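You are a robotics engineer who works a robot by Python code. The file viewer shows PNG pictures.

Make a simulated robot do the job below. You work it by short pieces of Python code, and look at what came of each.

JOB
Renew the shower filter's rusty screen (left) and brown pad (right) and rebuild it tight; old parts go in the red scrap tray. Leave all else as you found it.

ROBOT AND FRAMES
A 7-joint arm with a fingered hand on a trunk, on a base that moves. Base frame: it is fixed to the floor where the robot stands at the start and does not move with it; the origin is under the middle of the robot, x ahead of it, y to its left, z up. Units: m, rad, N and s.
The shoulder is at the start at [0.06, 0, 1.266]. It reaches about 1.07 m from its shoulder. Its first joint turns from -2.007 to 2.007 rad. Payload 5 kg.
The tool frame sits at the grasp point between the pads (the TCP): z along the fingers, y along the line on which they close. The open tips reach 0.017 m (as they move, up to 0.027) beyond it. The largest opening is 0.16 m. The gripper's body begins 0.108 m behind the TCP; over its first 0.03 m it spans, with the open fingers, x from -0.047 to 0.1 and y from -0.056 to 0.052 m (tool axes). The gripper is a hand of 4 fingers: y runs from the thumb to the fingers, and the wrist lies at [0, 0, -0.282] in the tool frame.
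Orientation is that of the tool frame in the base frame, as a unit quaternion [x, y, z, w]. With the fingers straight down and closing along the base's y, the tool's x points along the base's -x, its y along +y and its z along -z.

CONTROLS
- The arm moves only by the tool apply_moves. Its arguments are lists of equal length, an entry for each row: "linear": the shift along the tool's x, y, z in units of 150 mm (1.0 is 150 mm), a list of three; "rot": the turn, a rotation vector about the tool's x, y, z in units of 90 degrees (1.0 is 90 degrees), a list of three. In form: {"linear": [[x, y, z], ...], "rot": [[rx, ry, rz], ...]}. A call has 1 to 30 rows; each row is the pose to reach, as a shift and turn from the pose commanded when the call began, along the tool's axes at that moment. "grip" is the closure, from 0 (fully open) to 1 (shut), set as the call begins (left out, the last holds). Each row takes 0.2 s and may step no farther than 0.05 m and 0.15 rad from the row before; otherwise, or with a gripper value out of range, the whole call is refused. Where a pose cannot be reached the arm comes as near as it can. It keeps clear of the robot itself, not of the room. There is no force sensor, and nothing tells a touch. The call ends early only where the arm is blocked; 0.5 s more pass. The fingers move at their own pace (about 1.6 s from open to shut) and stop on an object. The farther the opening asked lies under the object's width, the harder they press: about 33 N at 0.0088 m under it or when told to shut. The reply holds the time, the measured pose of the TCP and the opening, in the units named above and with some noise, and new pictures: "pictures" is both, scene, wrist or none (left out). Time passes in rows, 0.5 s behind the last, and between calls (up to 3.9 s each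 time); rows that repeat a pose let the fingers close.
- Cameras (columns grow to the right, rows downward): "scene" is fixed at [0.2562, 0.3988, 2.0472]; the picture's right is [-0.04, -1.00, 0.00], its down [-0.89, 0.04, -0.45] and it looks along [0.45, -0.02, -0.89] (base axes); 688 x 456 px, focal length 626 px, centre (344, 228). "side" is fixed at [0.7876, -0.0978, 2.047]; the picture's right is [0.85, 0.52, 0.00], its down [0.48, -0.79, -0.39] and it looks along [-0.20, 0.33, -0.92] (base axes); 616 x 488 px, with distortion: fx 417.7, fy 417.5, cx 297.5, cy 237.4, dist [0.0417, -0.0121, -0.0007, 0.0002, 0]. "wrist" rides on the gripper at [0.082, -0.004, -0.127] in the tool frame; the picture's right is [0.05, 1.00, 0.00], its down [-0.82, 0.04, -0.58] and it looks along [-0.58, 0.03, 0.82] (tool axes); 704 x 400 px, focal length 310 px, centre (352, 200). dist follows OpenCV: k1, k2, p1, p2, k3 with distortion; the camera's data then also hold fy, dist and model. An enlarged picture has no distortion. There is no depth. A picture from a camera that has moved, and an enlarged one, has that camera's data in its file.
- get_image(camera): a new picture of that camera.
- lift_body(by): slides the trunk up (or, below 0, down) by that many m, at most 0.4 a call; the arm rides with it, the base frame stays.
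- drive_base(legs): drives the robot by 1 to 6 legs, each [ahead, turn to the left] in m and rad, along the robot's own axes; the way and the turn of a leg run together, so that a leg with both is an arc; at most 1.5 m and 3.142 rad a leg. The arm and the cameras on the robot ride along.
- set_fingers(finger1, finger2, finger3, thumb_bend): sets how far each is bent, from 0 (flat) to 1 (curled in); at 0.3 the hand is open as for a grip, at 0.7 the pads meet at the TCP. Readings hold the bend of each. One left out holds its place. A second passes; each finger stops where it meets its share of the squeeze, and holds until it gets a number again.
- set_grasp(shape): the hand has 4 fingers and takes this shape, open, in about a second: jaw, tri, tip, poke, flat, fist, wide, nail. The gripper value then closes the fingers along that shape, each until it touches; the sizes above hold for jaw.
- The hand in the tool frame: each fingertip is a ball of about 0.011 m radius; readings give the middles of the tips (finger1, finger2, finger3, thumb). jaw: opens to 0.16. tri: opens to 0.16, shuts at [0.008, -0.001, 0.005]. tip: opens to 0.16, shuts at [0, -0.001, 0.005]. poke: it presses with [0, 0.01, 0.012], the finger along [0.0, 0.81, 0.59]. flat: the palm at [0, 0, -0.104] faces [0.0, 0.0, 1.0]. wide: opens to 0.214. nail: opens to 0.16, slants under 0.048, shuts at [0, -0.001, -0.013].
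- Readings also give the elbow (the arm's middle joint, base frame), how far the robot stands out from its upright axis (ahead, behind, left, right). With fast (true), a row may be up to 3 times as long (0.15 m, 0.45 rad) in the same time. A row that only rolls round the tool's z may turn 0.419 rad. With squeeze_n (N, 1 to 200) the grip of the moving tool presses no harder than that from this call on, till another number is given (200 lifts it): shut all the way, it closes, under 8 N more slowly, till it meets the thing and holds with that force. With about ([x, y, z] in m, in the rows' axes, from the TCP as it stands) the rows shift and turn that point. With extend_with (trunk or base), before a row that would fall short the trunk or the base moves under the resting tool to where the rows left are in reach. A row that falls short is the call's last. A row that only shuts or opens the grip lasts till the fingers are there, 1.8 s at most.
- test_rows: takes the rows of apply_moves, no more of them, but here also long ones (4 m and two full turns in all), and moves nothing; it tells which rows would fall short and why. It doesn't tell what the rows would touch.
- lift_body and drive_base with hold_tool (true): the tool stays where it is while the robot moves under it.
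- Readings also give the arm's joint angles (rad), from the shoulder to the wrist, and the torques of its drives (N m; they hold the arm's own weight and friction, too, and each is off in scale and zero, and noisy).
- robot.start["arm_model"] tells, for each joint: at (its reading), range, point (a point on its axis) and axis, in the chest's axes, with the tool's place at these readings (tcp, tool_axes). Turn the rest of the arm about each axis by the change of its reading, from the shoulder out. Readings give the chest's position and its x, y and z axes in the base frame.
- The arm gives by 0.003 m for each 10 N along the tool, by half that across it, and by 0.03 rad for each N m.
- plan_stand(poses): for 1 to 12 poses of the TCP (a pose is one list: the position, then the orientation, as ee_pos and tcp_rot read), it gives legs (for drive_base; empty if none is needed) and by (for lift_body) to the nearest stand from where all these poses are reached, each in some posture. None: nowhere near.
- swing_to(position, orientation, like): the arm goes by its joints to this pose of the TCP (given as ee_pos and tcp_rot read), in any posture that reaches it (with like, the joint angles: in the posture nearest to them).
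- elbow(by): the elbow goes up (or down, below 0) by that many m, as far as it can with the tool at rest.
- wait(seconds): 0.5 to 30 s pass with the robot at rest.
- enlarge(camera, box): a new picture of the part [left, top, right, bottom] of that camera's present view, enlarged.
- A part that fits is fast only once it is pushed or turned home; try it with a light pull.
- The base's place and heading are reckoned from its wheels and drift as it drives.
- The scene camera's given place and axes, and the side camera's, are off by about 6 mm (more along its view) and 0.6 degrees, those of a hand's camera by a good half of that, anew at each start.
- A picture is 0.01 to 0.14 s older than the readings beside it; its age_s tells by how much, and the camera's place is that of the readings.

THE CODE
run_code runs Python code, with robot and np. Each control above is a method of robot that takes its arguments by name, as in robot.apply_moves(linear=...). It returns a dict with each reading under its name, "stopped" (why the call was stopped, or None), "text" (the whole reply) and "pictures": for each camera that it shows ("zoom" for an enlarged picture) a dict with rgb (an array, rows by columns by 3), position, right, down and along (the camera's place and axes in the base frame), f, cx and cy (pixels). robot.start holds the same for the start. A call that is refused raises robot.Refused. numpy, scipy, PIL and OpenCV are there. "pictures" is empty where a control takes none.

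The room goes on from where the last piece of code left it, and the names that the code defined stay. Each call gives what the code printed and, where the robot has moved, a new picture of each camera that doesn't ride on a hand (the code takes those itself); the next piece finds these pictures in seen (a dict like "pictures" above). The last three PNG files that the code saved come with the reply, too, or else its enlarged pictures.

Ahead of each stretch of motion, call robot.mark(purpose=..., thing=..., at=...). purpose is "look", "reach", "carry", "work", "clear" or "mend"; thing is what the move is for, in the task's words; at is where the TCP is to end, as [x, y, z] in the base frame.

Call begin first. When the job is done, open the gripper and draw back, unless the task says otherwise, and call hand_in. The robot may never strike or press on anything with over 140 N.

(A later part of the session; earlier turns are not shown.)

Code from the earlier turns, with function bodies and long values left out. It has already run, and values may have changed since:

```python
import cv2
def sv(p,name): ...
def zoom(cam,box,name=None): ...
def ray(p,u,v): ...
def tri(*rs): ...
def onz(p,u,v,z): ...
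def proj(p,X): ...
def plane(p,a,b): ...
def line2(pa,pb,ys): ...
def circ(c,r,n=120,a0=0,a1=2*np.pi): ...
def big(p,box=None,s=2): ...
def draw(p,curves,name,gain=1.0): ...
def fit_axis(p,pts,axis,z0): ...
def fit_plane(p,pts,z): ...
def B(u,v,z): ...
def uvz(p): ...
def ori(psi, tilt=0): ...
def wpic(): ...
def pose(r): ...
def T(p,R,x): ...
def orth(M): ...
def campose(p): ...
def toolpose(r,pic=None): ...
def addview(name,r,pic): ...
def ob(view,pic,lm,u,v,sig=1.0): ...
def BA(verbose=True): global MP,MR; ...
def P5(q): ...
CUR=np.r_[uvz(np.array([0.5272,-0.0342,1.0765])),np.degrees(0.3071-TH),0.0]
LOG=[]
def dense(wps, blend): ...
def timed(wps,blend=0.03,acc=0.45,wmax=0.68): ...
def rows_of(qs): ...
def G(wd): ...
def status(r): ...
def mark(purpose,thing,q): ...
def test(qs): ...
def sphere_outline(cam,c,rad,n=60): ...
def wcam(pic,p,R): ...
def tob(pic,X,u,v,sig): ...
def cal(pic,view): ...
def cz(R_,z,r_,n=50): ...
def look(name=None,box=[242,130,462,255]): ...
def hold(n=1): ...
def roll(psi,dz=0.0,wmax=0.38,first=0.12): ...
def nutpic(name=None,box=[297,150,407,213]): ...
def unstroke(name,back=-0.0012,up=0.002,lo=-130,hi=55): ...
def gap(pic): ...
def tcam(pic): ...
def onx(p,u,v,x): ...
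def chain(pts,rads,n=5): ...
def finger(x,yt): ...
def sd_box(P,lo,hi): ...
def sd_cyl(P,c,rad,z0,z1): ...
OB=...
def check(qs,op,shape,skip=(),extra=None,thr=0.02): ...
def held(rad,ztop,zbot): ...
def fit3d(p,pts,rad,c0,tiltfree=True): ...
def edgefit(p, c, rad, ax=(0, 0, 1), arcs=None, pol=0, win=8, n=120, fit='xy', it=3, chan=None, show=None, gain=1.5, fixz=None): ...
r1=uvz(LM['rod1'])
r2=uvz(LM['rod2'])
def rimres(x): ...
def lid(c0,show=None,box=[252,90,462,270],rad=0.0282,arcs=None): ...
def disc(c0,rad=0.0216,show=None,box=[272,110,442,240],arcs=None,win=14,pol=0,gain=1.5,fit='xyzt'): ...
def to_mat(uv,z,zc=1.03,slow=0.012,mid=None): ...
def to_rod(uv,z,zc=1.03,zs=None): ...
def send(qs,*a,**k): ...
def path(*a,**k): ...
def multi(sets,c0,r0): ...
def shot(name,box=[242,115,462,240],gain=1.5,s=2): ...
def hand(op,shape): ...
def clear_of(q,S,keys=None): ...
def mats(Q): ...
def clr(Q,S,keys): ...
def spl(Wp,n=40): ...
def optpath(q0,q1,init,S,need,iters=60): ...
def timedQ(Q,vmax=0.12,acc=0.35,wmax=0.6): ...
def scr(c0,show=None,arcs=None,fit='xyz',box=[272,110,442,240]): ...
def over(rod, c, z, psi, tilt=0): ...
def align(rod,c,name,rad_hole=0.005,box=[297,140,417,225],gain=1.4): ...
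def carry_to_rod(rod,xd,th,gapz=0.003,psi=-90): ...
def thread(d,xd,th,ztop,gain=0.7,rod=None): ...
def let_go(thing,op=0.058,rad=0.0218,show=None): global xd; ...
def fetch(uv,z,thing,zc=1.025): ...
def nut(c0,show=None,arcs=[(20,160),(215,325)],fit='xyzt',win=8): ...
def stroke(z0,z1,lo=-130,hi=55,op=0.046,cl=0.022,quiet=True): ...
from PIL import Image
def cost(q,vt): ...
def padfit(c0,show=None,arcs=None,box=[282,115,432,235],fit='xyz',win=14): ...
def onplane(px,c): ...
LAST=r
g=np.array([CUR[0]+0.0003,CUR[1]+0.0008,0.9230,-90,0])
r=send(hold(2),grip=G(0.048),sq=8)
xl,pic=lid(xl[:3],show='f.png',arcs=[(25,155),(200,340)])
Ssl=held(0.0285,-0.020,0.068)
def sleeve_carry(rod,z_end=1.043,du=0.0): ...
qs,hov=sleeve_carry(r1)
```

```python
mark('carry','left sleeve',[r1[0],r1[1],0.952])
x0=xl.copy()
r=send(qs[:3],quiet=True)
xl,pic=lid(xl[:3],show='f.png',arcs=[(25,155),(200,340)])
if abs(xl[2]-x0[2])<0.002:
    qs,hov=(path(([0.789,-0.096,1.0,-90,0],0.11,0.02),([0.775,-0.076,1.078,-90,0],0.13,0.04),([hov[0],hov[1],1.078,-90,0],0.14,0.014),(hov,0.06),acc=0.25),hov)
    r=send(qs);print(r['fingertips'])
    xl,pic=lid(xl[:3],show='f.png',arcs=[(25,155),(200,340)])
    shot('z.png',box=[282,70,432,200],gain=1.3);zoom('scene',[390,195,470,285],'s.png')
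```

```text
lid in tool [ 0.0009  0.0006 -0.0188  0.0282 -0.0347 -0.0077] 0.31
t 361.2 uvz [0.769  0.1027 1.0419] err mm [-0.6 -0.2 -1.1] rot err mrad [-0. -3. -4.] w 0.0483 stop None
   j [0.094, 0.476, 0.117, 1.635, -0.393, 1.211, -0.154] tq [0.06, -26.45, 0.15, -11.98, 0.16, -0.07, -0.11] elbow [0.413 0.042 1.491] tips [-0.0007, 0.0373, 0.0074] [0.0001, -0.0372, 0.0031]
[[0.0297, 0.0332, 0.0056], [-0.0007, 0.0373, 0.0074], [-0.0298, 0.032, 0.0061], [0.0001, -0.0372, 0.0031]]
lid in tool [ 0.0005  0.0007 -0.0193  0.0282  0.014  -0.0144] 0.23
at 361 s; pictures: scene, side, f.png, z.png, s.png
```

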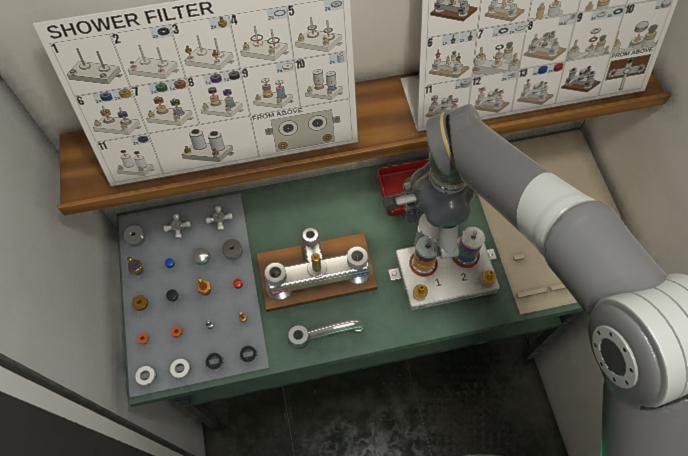

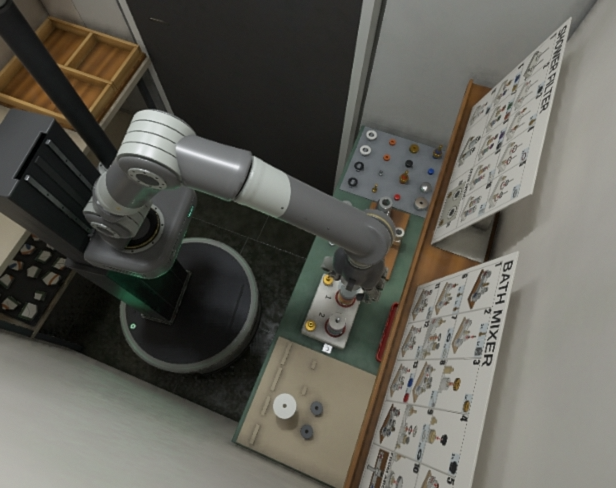

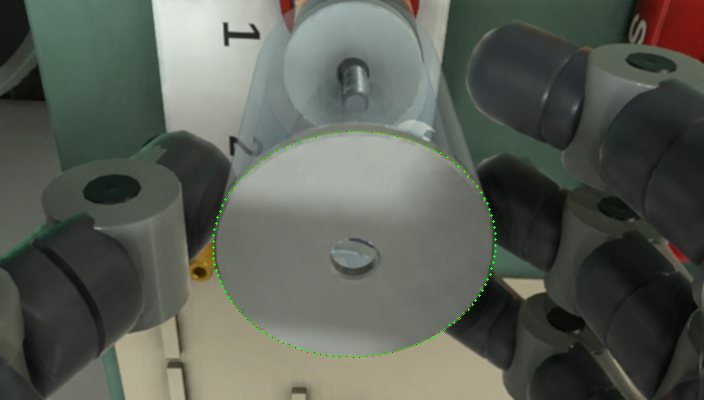

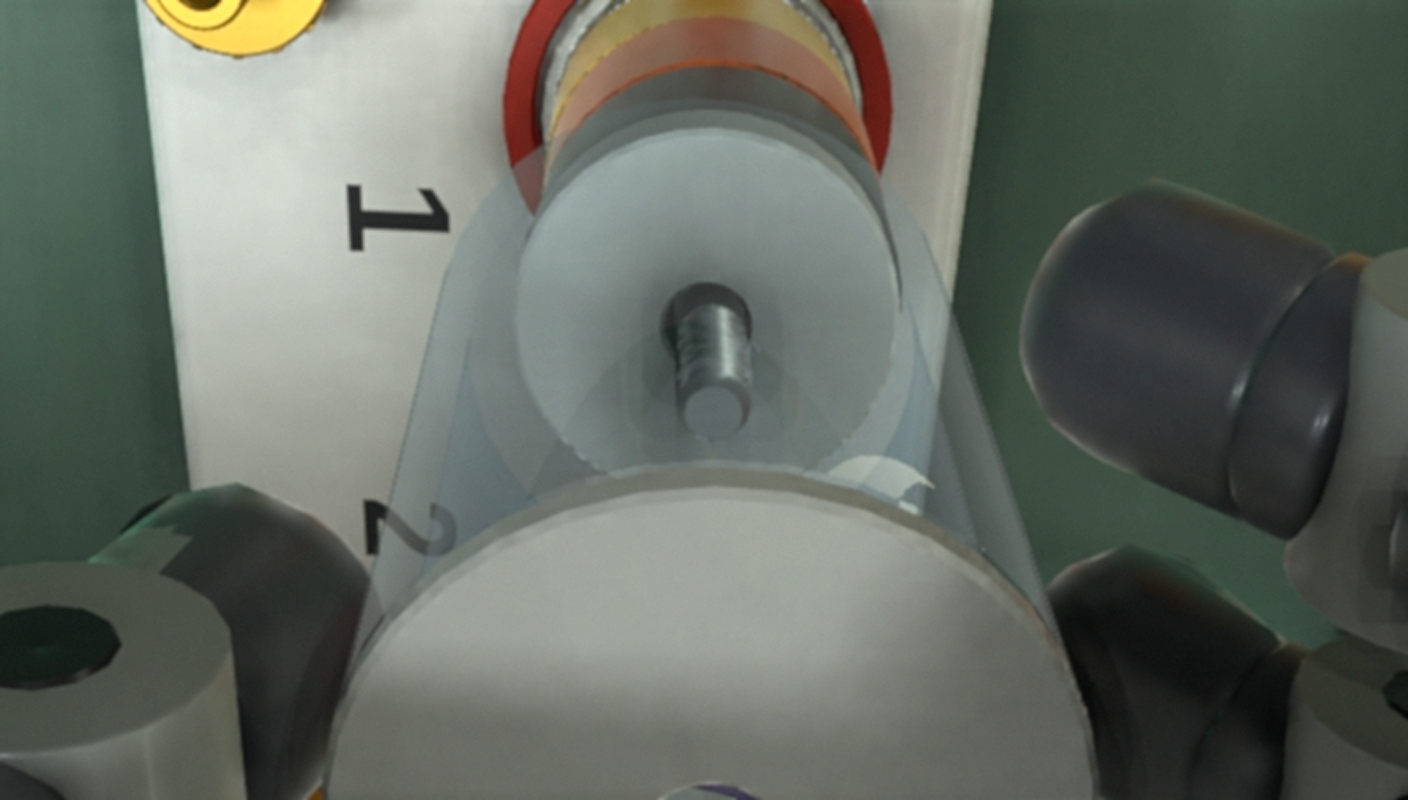

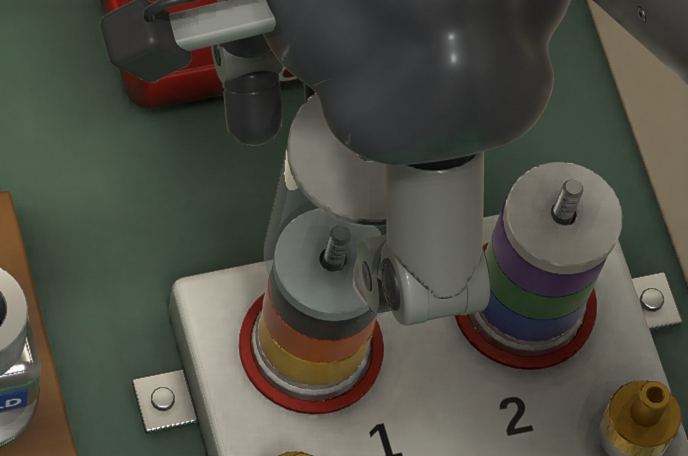

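```python
def mouth(xl,rod,name='g.png'):
    pic=zoom('wrist',[302,72,412,137]);tc=tcam(pic);p,R=toolpose(LAST,pic)
    pt=R.inv().apply(B(rod[0],rod[1],0.966)-p)
    xp,e=edgefit(tc,pt,0.0216,fit='xy',win=10,arcs=[(0,200),(340,359)],pol=0);
    c=xl[:3]+[0,0,0.0877];t=np.linspace(0,2*np.pi,90)
    cc=lambda c_,r_: c_+r_*np.stack([np.cos(t),np.sin(t),0*t],1)
    im=np.asarray(pic['rgb']).astype(float);g=np.clip((im-90)*3+110,0,255).astype(np.uint8)
    Image.fromarray(cv2.resize(g,None,fx=2,fy=2,interpolation=cv2.INTER_CUBIC)).save('h.png')
    b=tcam(big(pic));draw(b,[cc(c,0.0283),cc(c,0.0255),cc(xp[:3],0.0216)],name,1.3)
    print('pad in tool',xp[:3],'expected',pt,'mouth if upright',c);return tc,xp
tc,xp=mouth(xl,r1)
```

```text
pad in tool [0.0018 0.0013 0.0755] expected [0.0002 0.0014 0.0755] mouth if upright [0.0005 0.0007 0.0684]
at 361 s; pictures: h.png, g.png
```

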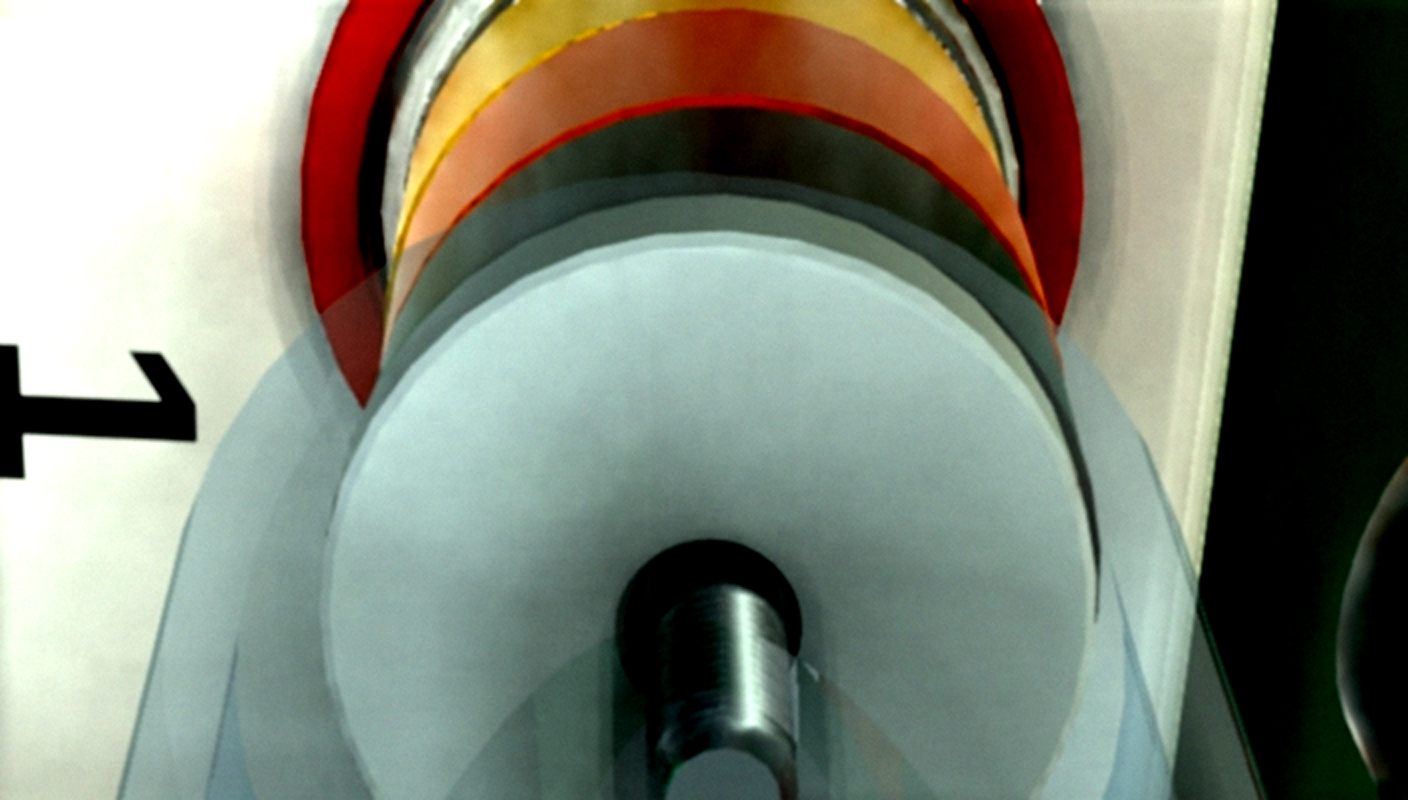

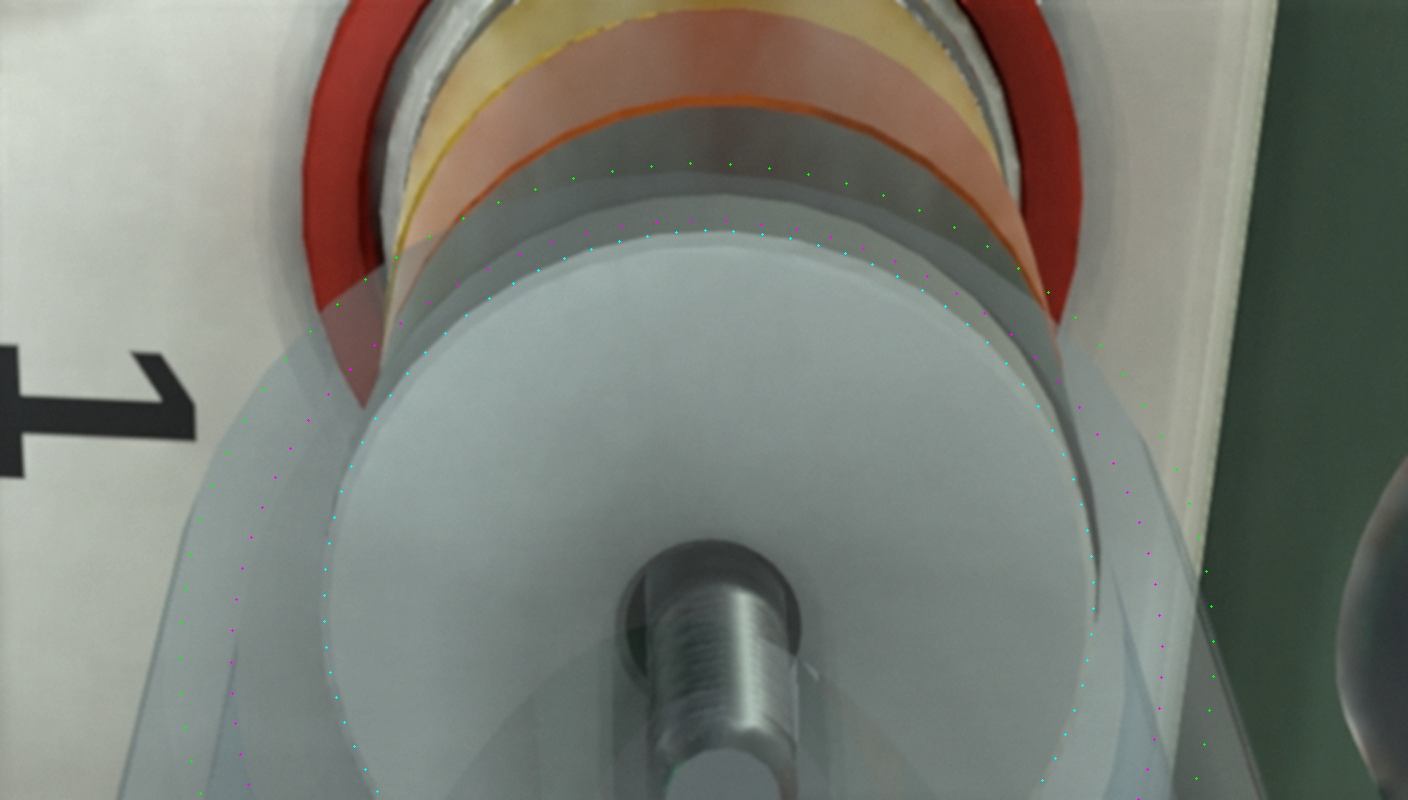

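```python
u0,v0=CUR[0]+0.0014,CUR[1]+0.0006
qs=path(([u0,v0,1.0395,-90,0],0.02,0.001),([u0,v0,1.022,-90,0],0.035,0.001),([u0-0.0004,v0-0.0004,0.985,-90,0],0.06,0.001),([u0-0.0006,v0-0.0006,0.9765,-90,0],0.035))
print(len(qs));r=send(qs);print(r['fingertips'])
xl,pic=lid(xl[:3],show='f.png',arcs=[(25,155),(200,340)])
d,tc=align(r1,xl,'g.png',box=[307,170,407,235],gain=1.2)
shot('z.png',box=[282,70,432,200],gain=1.3)
```

```text
9
t 363.4 uvz [0.7704 0.1033 0.9759] err mm [ 0.   0.3 -0.6] rot err mrad [ 0.  0. -4.] w 0.0483 stop None
   j [0.087, 0.564, 0.112, 1.686, -0.354, 1.045, -0.089] tq [-0.55, -27.84, 0.53, -11.21, 0.15, -0.04, -0.06] elbow [0.445 0.046 1.47 ] tips [-0.0007, 0.0373, 0.0074] [0.0001, -0.0372, 0.0031]
[[0.0297, 0.0332, 0.0056], [-0.0007, 0.0373, 0.0074], [-0.0298, 0.032, 0.0061], [0.0001, -0.0372, 0.0031]]
lid in tool [-0.0001  0.0007 -0.0187  0.0282  0.0053 -0.0104] 0.2
rod top in tool [ 0.      0.0007 -0.0123] part top minus rod top, uvz mm [-0.  -0.1  6.4]
at 363 s; pictures: scene, side, f.png, g.png, z.png
```

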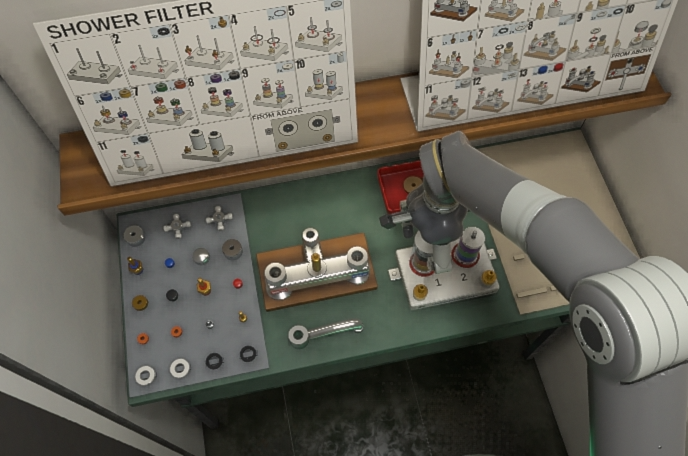

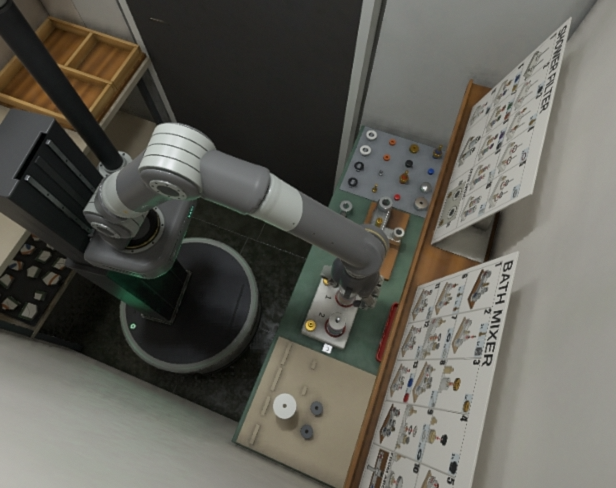

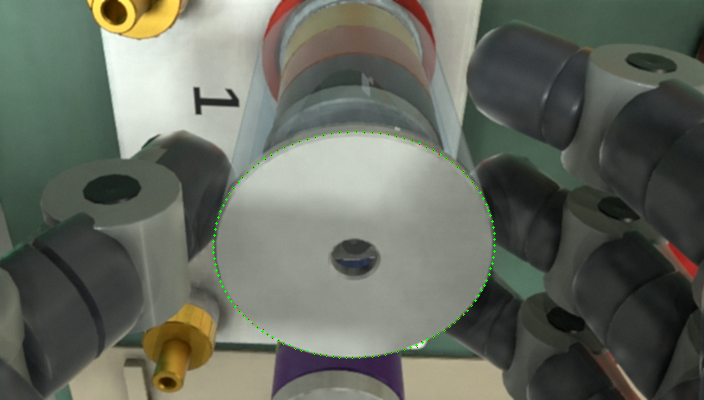

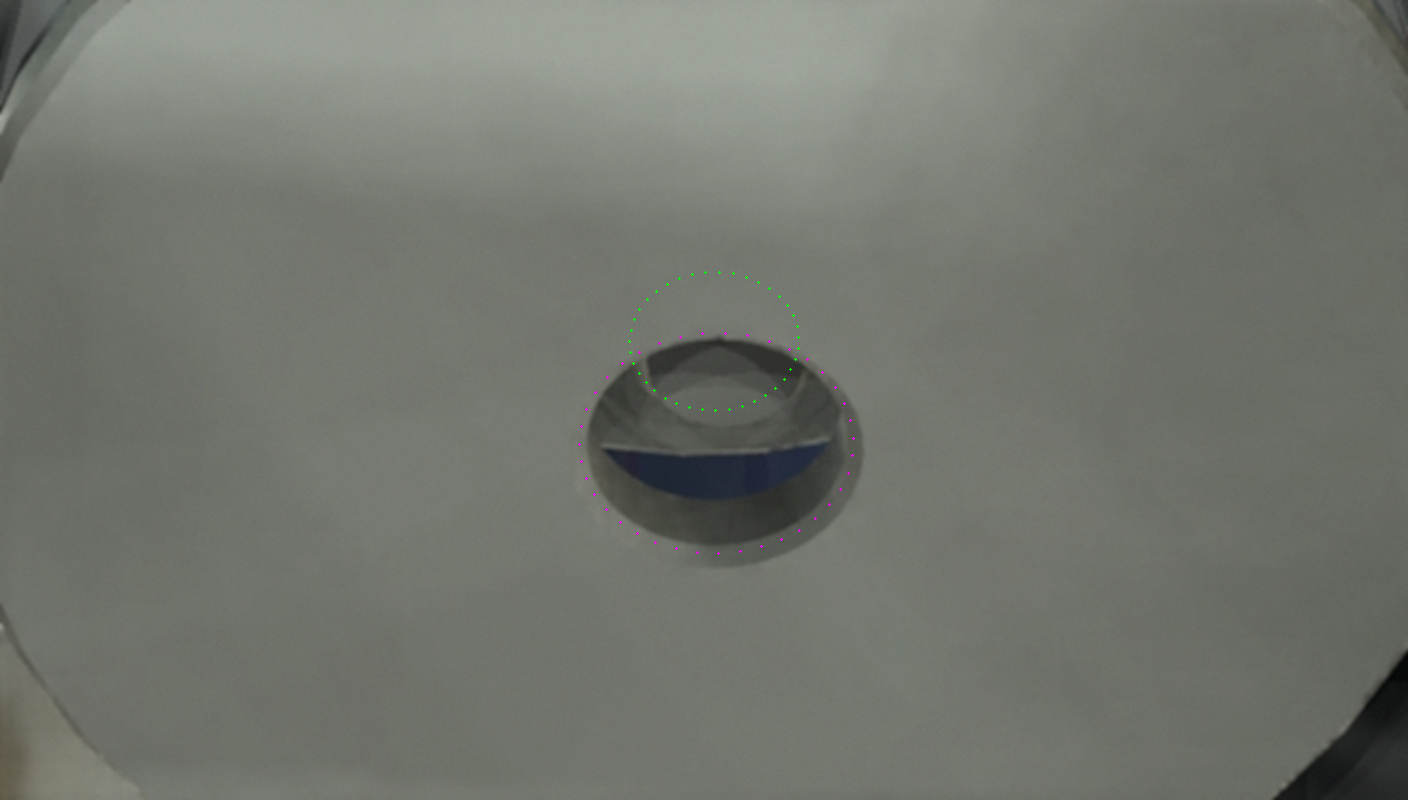

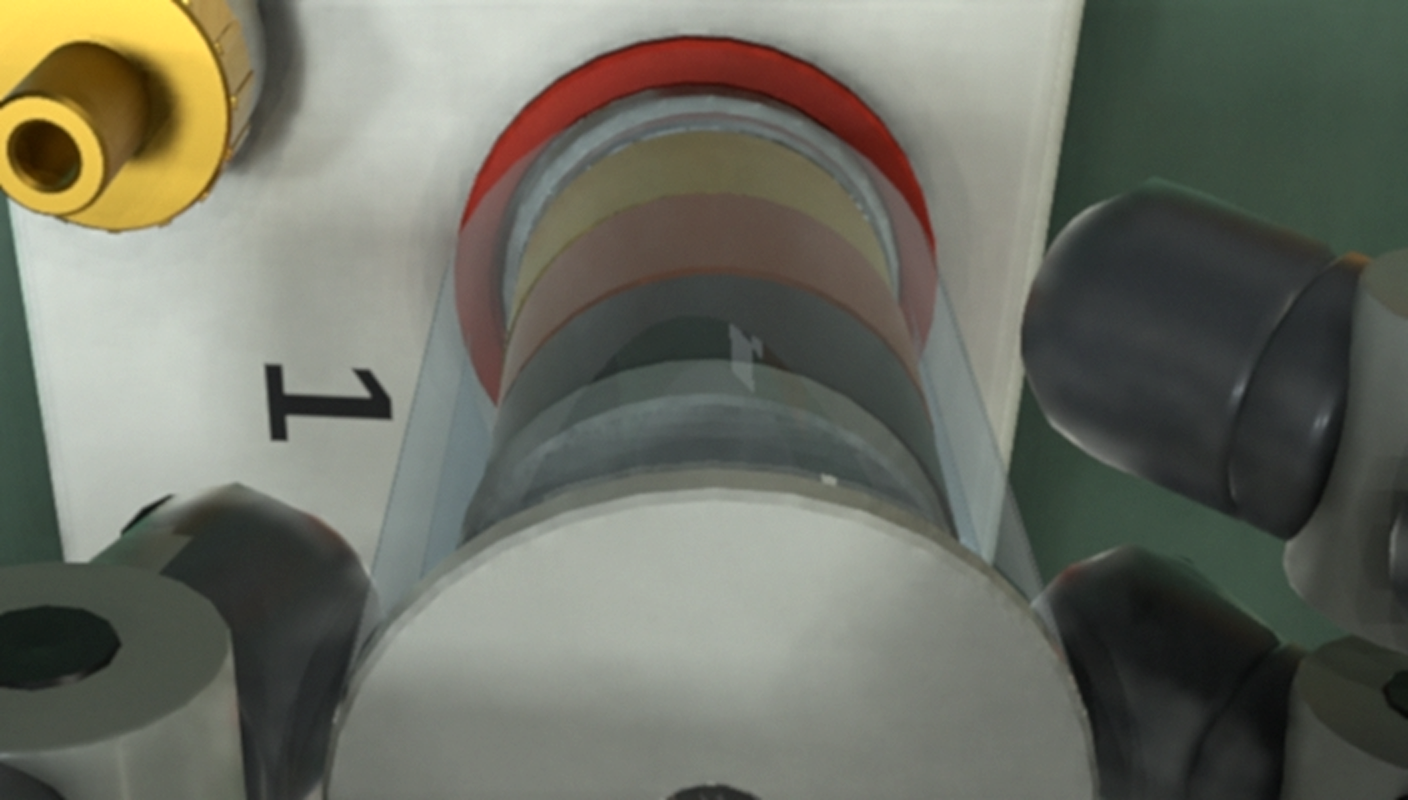

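```python
u0,v0=CUR[0]+0.0003,CUR[1]-0.0002
qs=path(([u0,v0,0.968,-90,0],0.022,0.001),([u0,v0,0.9513,-90,0],0.028));check(qs,0.052,'jaw')
r=send(qs);print(r['fingertips'])
xl,pic=lid(xl[:3],show='f.png',arcs=[(25,155),(200,340)]);p,R=toolpose(LAST,pic);print(uvz(T(p,R,xl[:3])))
zoom('scene',[390,215,470,295],'s.png')
```

```text
clear mm {'col1': (2.9, [0.0, -0.038, 0.004])}
t 365.1 uvz [0.7712 0.1041 0.9521] err mm [0.5 1.3 0.8] rot err mrad [ 1. -4. -4.] w 0.0489 stop None
   j [0.086, 0.599, 0.108, 1.696, -0.342, 0.99, -0.07] tq [-0.96, -25.66, 0.1, -9.21, 0.08, 0.17, -0.04] elbow [0.452 0.047 1.462] tips [-0.0003, 0.0375, 0.0063] [0.0001, -0.0372, 0.0031]
[[0.0297, 0.0332, 0.0056], [-0.0003, 0.0375, 0.0063], [-0.0298, 0.032, 0.0061], [0.0001, -0.0372, 0.0031]]
lid in tool [ 0.0001  0.0004 -0.0199  0.0282 -0.0034 -0.0025] 0.26
[0.7707 0.1037 0.9723]
at 365 s; pictures: scene, side, f.png, s.png
```

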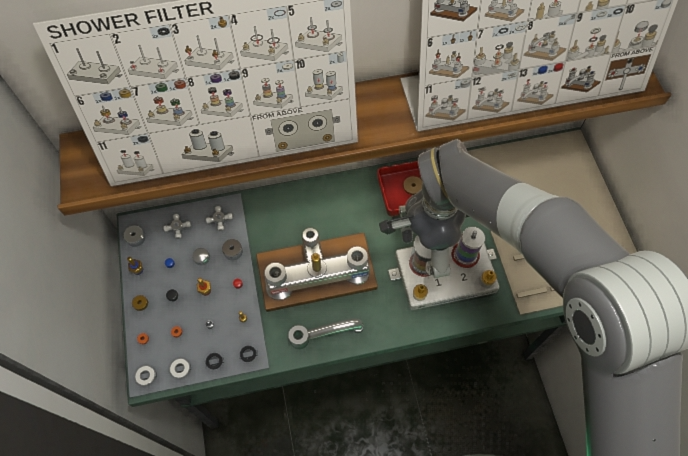

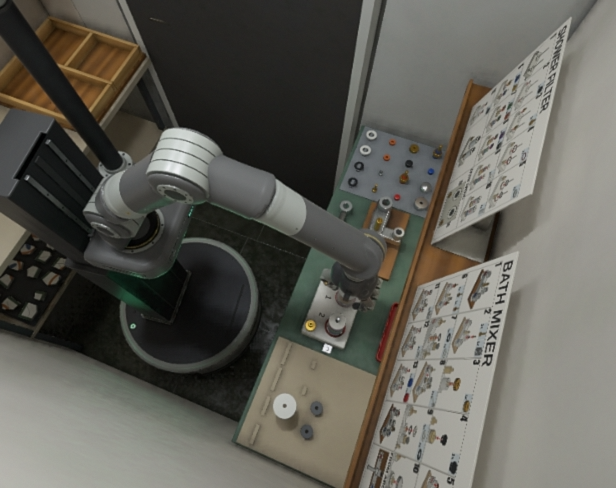

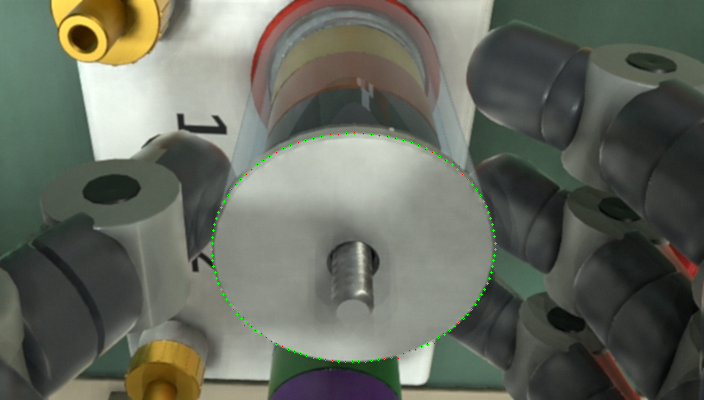

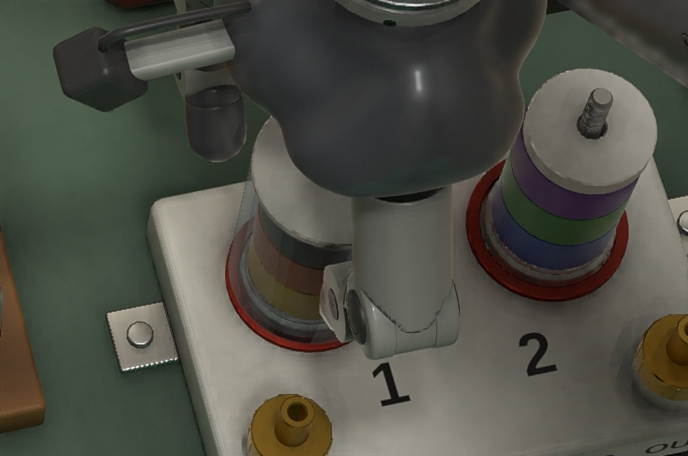

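```python
mark('clear','left sleeve',[CUR[0],CUR[1],1.02])
r=send(hold(2),grip=G(0.074))
xl,pic=lid(xl[:3],show='f.png',arcs=[(25,155),(200,340)]);p,R=toolpose(LAST,pic);print(uvz(T(p,R,xl[:3])))
d,tc=align(r1,xl,'g.png',box=[307,190,407,255],gain=1.2)
zoom('wrist',[302,75,412,140],'s.png')
```

```text
t 366.4 uvz [0.7703 0.1031 0.9518] err mm [-0.4  0.3  0.5] rot err mrad [-0. -3. -4.] w 0.0731 stop None
   j [0.087, 0.6, 0.108, 1.695, -0.342, 0.99, -0.07] tq [-0.53, -27.38, 0.63, -10.48, 0.03, 0.06, -0.05] elbow [0.452 0.044 1.461] tips [0.0, 0.047, 0.0071] [0.0005, -0.0488, 0.0041]
lid in tool [ 0.0002  0.0006 -0.0214  0.0282 -0.0014 -0.0117] 0.31
[0.7705 0.1038 0.973 ]
rod top in tool [ 0.0002  0.0006 -0.036 ] part top minus rod top, uvz mm [  0.    0.  -14.5]
at 366 s; pictures: scene, side, f.png, g.png, s.png
```

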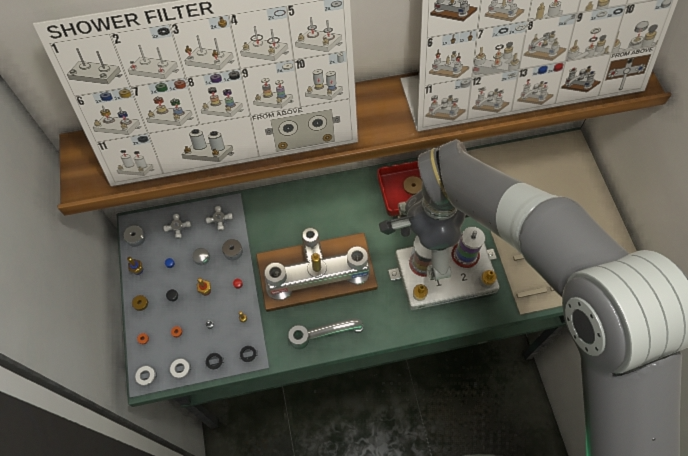

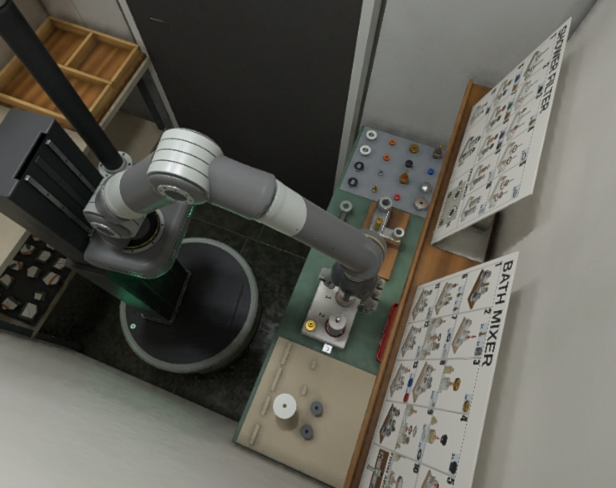

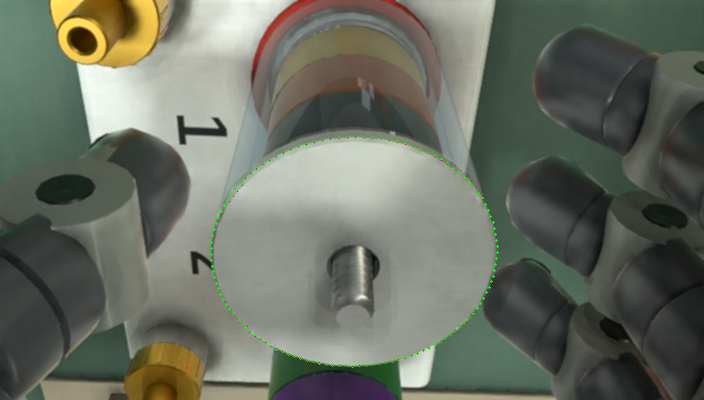

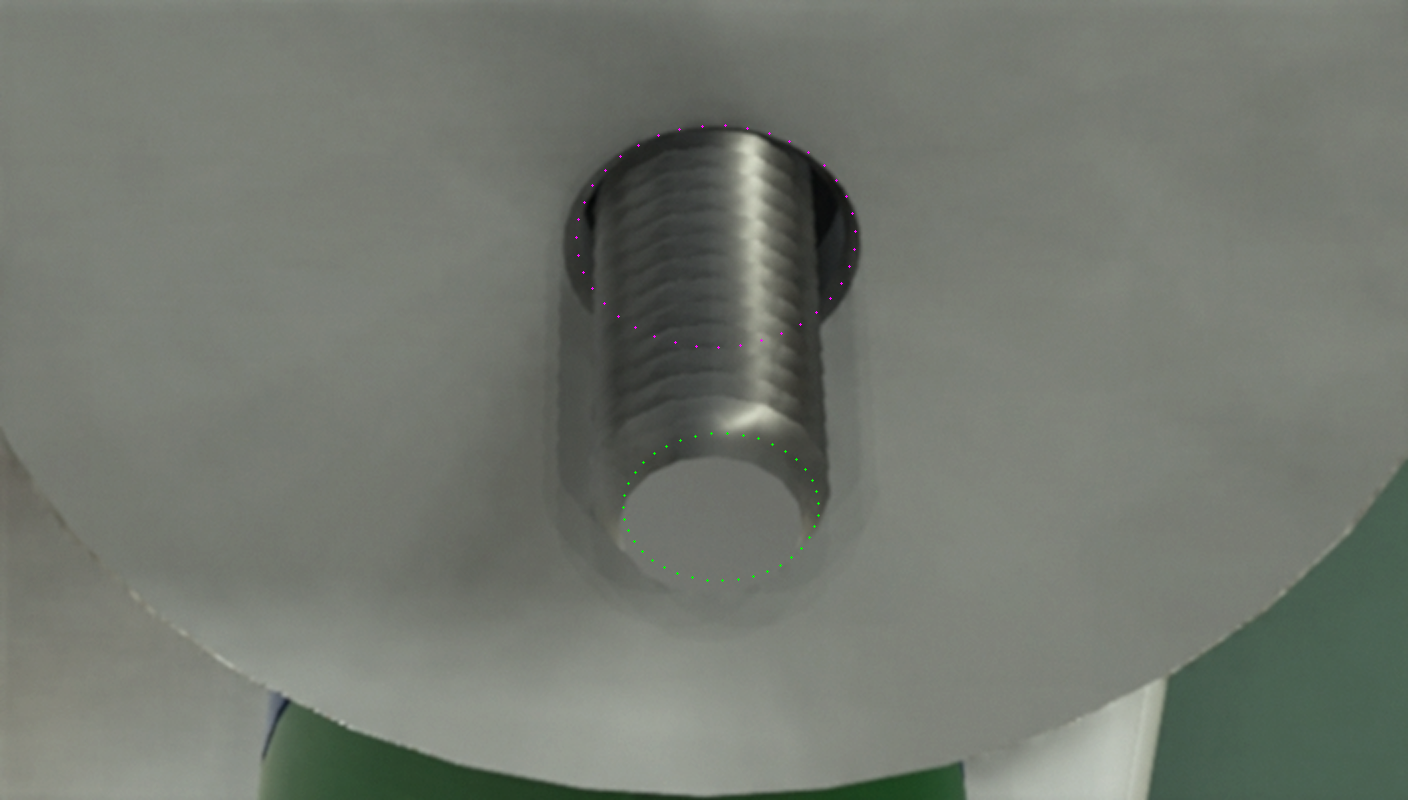

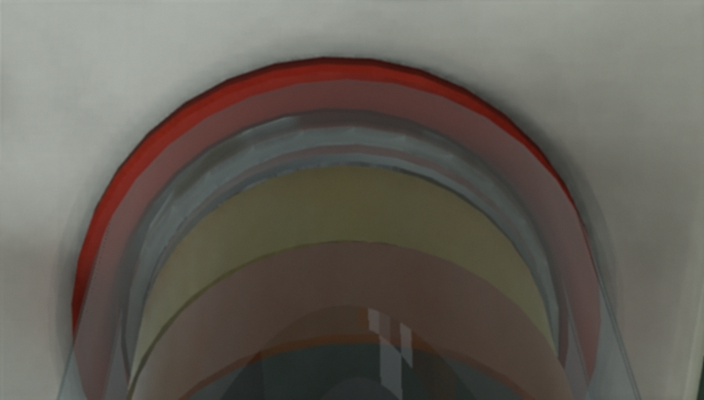

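```python
import os,glob,time
fs=sorted(glob.glob('*.png'),key=os.path.getmtime);print([(f,int(time.time()-os.path.getmtime(f))) for f in fs])
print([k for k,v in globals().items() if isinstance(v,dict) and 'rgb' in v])
print([(r['time_s'],np.round(q,4).tolist(),r['grip_width']) for q,r in LOG if abs(q[2]-0.952)<0.004])
```

```text
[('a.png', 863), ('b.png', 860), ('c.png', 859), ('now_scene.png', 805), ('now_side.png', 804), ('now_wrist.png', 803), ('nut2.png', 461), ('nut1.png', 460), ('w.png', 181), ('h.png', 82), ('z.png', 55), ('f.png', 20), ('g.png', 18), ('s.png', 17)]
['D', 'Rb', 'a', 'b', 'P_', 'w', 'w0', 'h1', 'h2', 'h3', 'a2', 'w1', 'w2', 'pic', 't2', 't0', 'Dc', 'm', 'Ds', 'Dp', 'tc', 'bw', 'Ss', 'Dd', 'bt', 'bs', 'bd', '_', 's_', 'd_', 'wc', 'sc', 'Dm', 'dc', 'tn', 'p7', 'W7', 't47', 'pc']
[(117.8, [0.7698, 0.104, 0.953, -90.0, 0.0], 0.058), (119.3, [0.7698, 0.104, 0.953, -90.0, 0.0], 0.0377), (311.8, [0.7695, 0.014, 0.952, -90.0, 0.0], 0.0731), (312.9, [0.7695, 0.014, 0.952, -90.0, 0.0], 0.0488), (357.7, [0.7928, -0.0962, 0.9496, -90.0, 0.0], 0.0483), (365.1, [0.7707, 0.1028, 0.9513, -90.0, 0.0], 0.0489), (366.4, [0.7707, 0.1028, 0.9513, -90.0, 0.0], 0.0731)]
at 366 s; pictures: none, as the robot has not moved
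```

```python
OB['col1']=('c',r1,0.0285,0.88,0.972)
g=[0.7185,-0.2228,0.9228,-90,0]
qs=path(([CUR[0],CUR[1],1.022,-90,0],0.13,0.022),([0.752,-0.03,1.022,-90,0],0.2,0.05),([g[0],g[1],0.995,-90,0],0.2,0.03),([g[0],g[1],g[2]+0.012,-90,0],0.1,0.001),(g,0.05))
print(np.round(qs,3));check(qs,0.074,'jaw',thr=0.025);test(qs)
```

```text
[[  0.771   0.103   0.96  -90.      0.   ]
 [  0.771   0.103   0.983 -90.      0.   ]
 [  0.771   0.102   1.008 -90.      0.   ]
 [  0.767   0.074   1.022 -90.      0.   ]
 [  0.761   0.036   1.022 -90.      0.   ]
 [  0.756  -0.003   1.022 -90.      0.   ]
 [  0.75   -0.041   1.019 -90.      0.   ]
 [  0.743  -0.079   1.015 -90.      0.   ]
 [  0.737  -0.117   1.01  -90.      0.   ]
 [  0.73   -0.155   1.005 -90.      0.   ]
 [  0.724  -0.193   0.999 -90.      0.   ]
 [  0.719  -0.219   0.983 -90.      0.   ]
 [  0.718  -0.223   0.962 -90.      0.   ]
 [  0.718  -0.223   0.942 -90.      0.   ]
 [  0.718  -0.223   0.93  -90.      0.   ]
 [  0.718  -0.223   0.923 -90.      0.   ]]
clear mm {'col1': (8.2, [0.0, -0.049, 0.004]), 'in2': (23.6, [0.0, -0.049, 0.004]), 'slv2': (7.5, [0.0, 0.048, 0.008])}
every row is in reach
fingertips at the last pose, as now bent (base frame): [[0.787, -0.058, 0.916], [0.792, -0.088, 0.916], [0.796, -0.117, 0.916], [0.698, -0.104, 0.918]]
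at 366 s; pictures: scene, side
```

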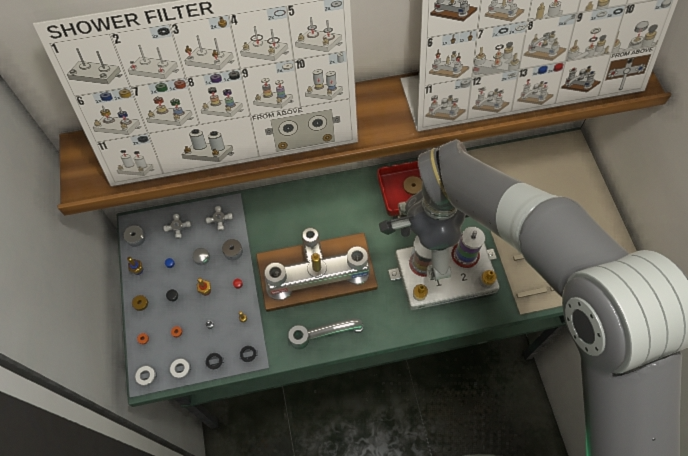

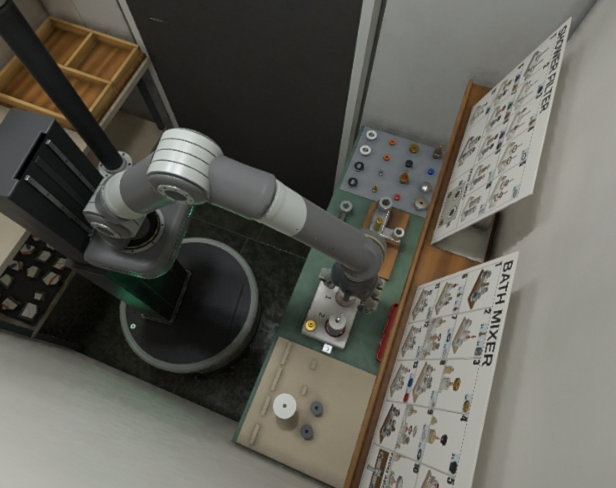

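```python
mark('reach','right sleeve',g)
r=send(qs)
xl,pic=lid(np.array([0,0.001,-0.0195]),show='f.png');p,R=toolpose(LAST,pic);print(uvz(T(p,R,xl[:3])))
```

```text
t 370.0 uvz [ 0.7186 -0.2221  0.922 ] err mm [ 0.1  0.7 -0.8] rot err mrad [ 3. -3. -4.] w 0.0733 stop None
   j [0.613, 0.648, 0.031, 1.698, -0.267, 0.929, -0.679] tq [-0.24, -28.12, -0.32, -10.27, 0.13, -0.05, -0.01] elbow [ 0.438 -0.094  1.453] tips [0.0, 0.047, 0.0071] [0.0005, -0.0488, 0.0041]
lid in tool [-0.0005  0.0014 -0.0187  0.0282 -0.0579  0.0046] 0.55
[ 0.7196 -0.2228  0.9408]
at 370 s; pictures: scene, side, f.png
```

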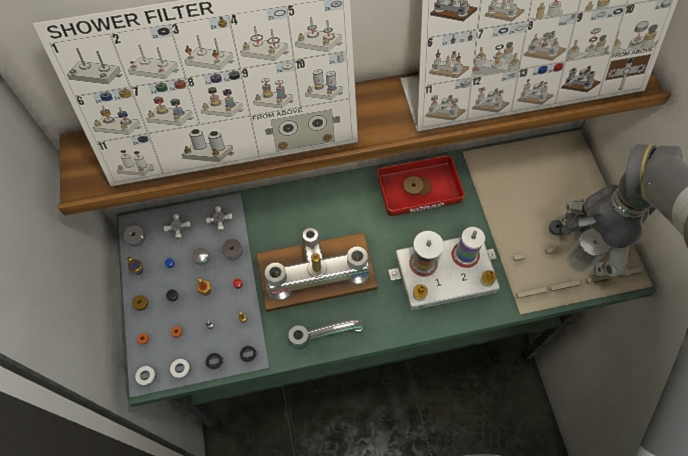

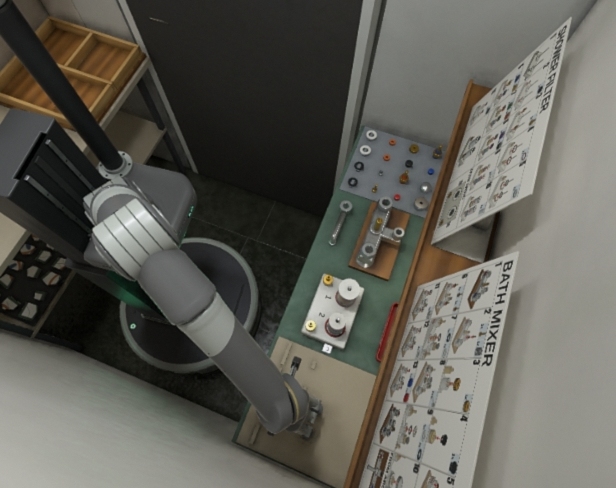

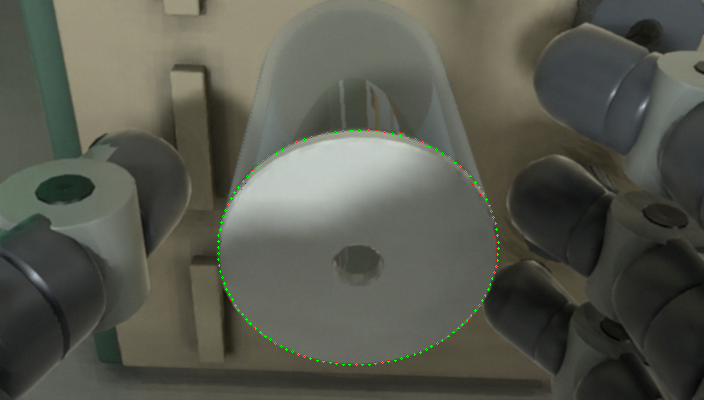

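```python
r=send(hold(2),grip=G(0.048),sq=8);print(r['fingertips'],r['bend'])
xl,pic=lid(xl[:3],show='f.png',arcs=[(25,155),(200,340)]);x0=xl.copy()
OB.pop('slv2',None)
hov=over(r2,np.array([0.0,0.0003,0.0]),1.043,-90)
qs=path(([CUR[0],CUR[1],CUR[2]+0.012,-90,0],0.04,0.001),([CUR[0]+0.004,CUR[1]+0.004,0.975,-90,0],0.11,0.025),([0.75,-0.11,1.075,-90,0],0.14,0.05),([hov[0],hov[1],1.077,-90,0],0.14,0.014),(hov,0.06),acc=0.25)
check(qs,0.052,'jaw',extra=Ssl,thr=0.025)
if abs(r['grip_width']-0.048)<0.003 and abs(xl[2]+0.0195)<0.003:
    mark('carry','right sleeve',[r2[0],r2[1],0.952])
    r=send(qs);print(r['fingertips'])
    xl,pic=lid(xl[:3],show='f.png',arcs=[(25,155),(200,340)])
    tc,xp=mouth(xl,r2)
```

```text
t 371.5 uvz [ 0.7181 -0.2225  0.9232] err mm [-0.4  0.3  0.4] rot err mrad [ 3. -3. -4.] w 0.0478 stop None
   j [0.614, 0.646, 0.031, 1.7, -0.267, 0.927, -0.679] tq [-0.84, -27.86, -0.28, -10.03, 0.07, -0.08, -0.02] elbow [ 0.438 -0.094  1.453] tips [0.0003, 0.038, 0.0064] [0.0002, -0.0361, 0.0043]
[[0.0299, 0.0305, 0.0057], [0.0003, 0.038, 0.0064], [-0.0303, 0.031, 0.0055], [0.0002, -0.0361, 0.0043]] [0.6, 0.56, 0.6, 0.58]
lid in tool [ 0.0003  0.0027 -0.0197  0.0282 -0.0337 -0.0127] 0.4
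clear mm {'mat': (2.8, [0.028, 0.0, 0.068]), 'rod2': (21.2, [0.028, 0.0, 0.068]), 'col2': (10.5, [0.0, 0.028, 0.068]), 'rs2': (22.0, [0.025, 0.014, 0.068]), 'rfront': (13.7, [-0.0, -0.028, 0.068])}
t 375.4 uvz [0.7686 0.0127 1.0415] err mm [-1.8 -0.9 -1.5] rot err mrad [-0. -3. -4.] w 0.0486 stop None
   j [0.234, 0.469, 0.094, 1.648, -0.377, 1.203, -0.319] tq [-0.85, -25.14, -0.04, -12.13, 0.1, -0.09, -0.07] elbow [0.413 0.011 1.493] tips [-0.0004, 0.0379, 0.0077] [-0.0008, -0.0378, 0.0036]
[[0.0295, 0.0323, 0.0055], [-0.0004, 0.0379, 0.0077], [-0.0296, 0.0327, 0.0064], [-0.0008, -0.0378, 0.0036]]
lid in tool [-0.0012  0.0016 -0.0187  0.0282  0.0251 -0.0074] 0.18
pad in tool [0.0005 0.0005 0.0755] expected [0.0007 0.0017 0.0755] mouth if upright [-0.0012  0.0016  0.069 ]
at 375 s; pictures: scene, side, f.png, h.png, g.png
```

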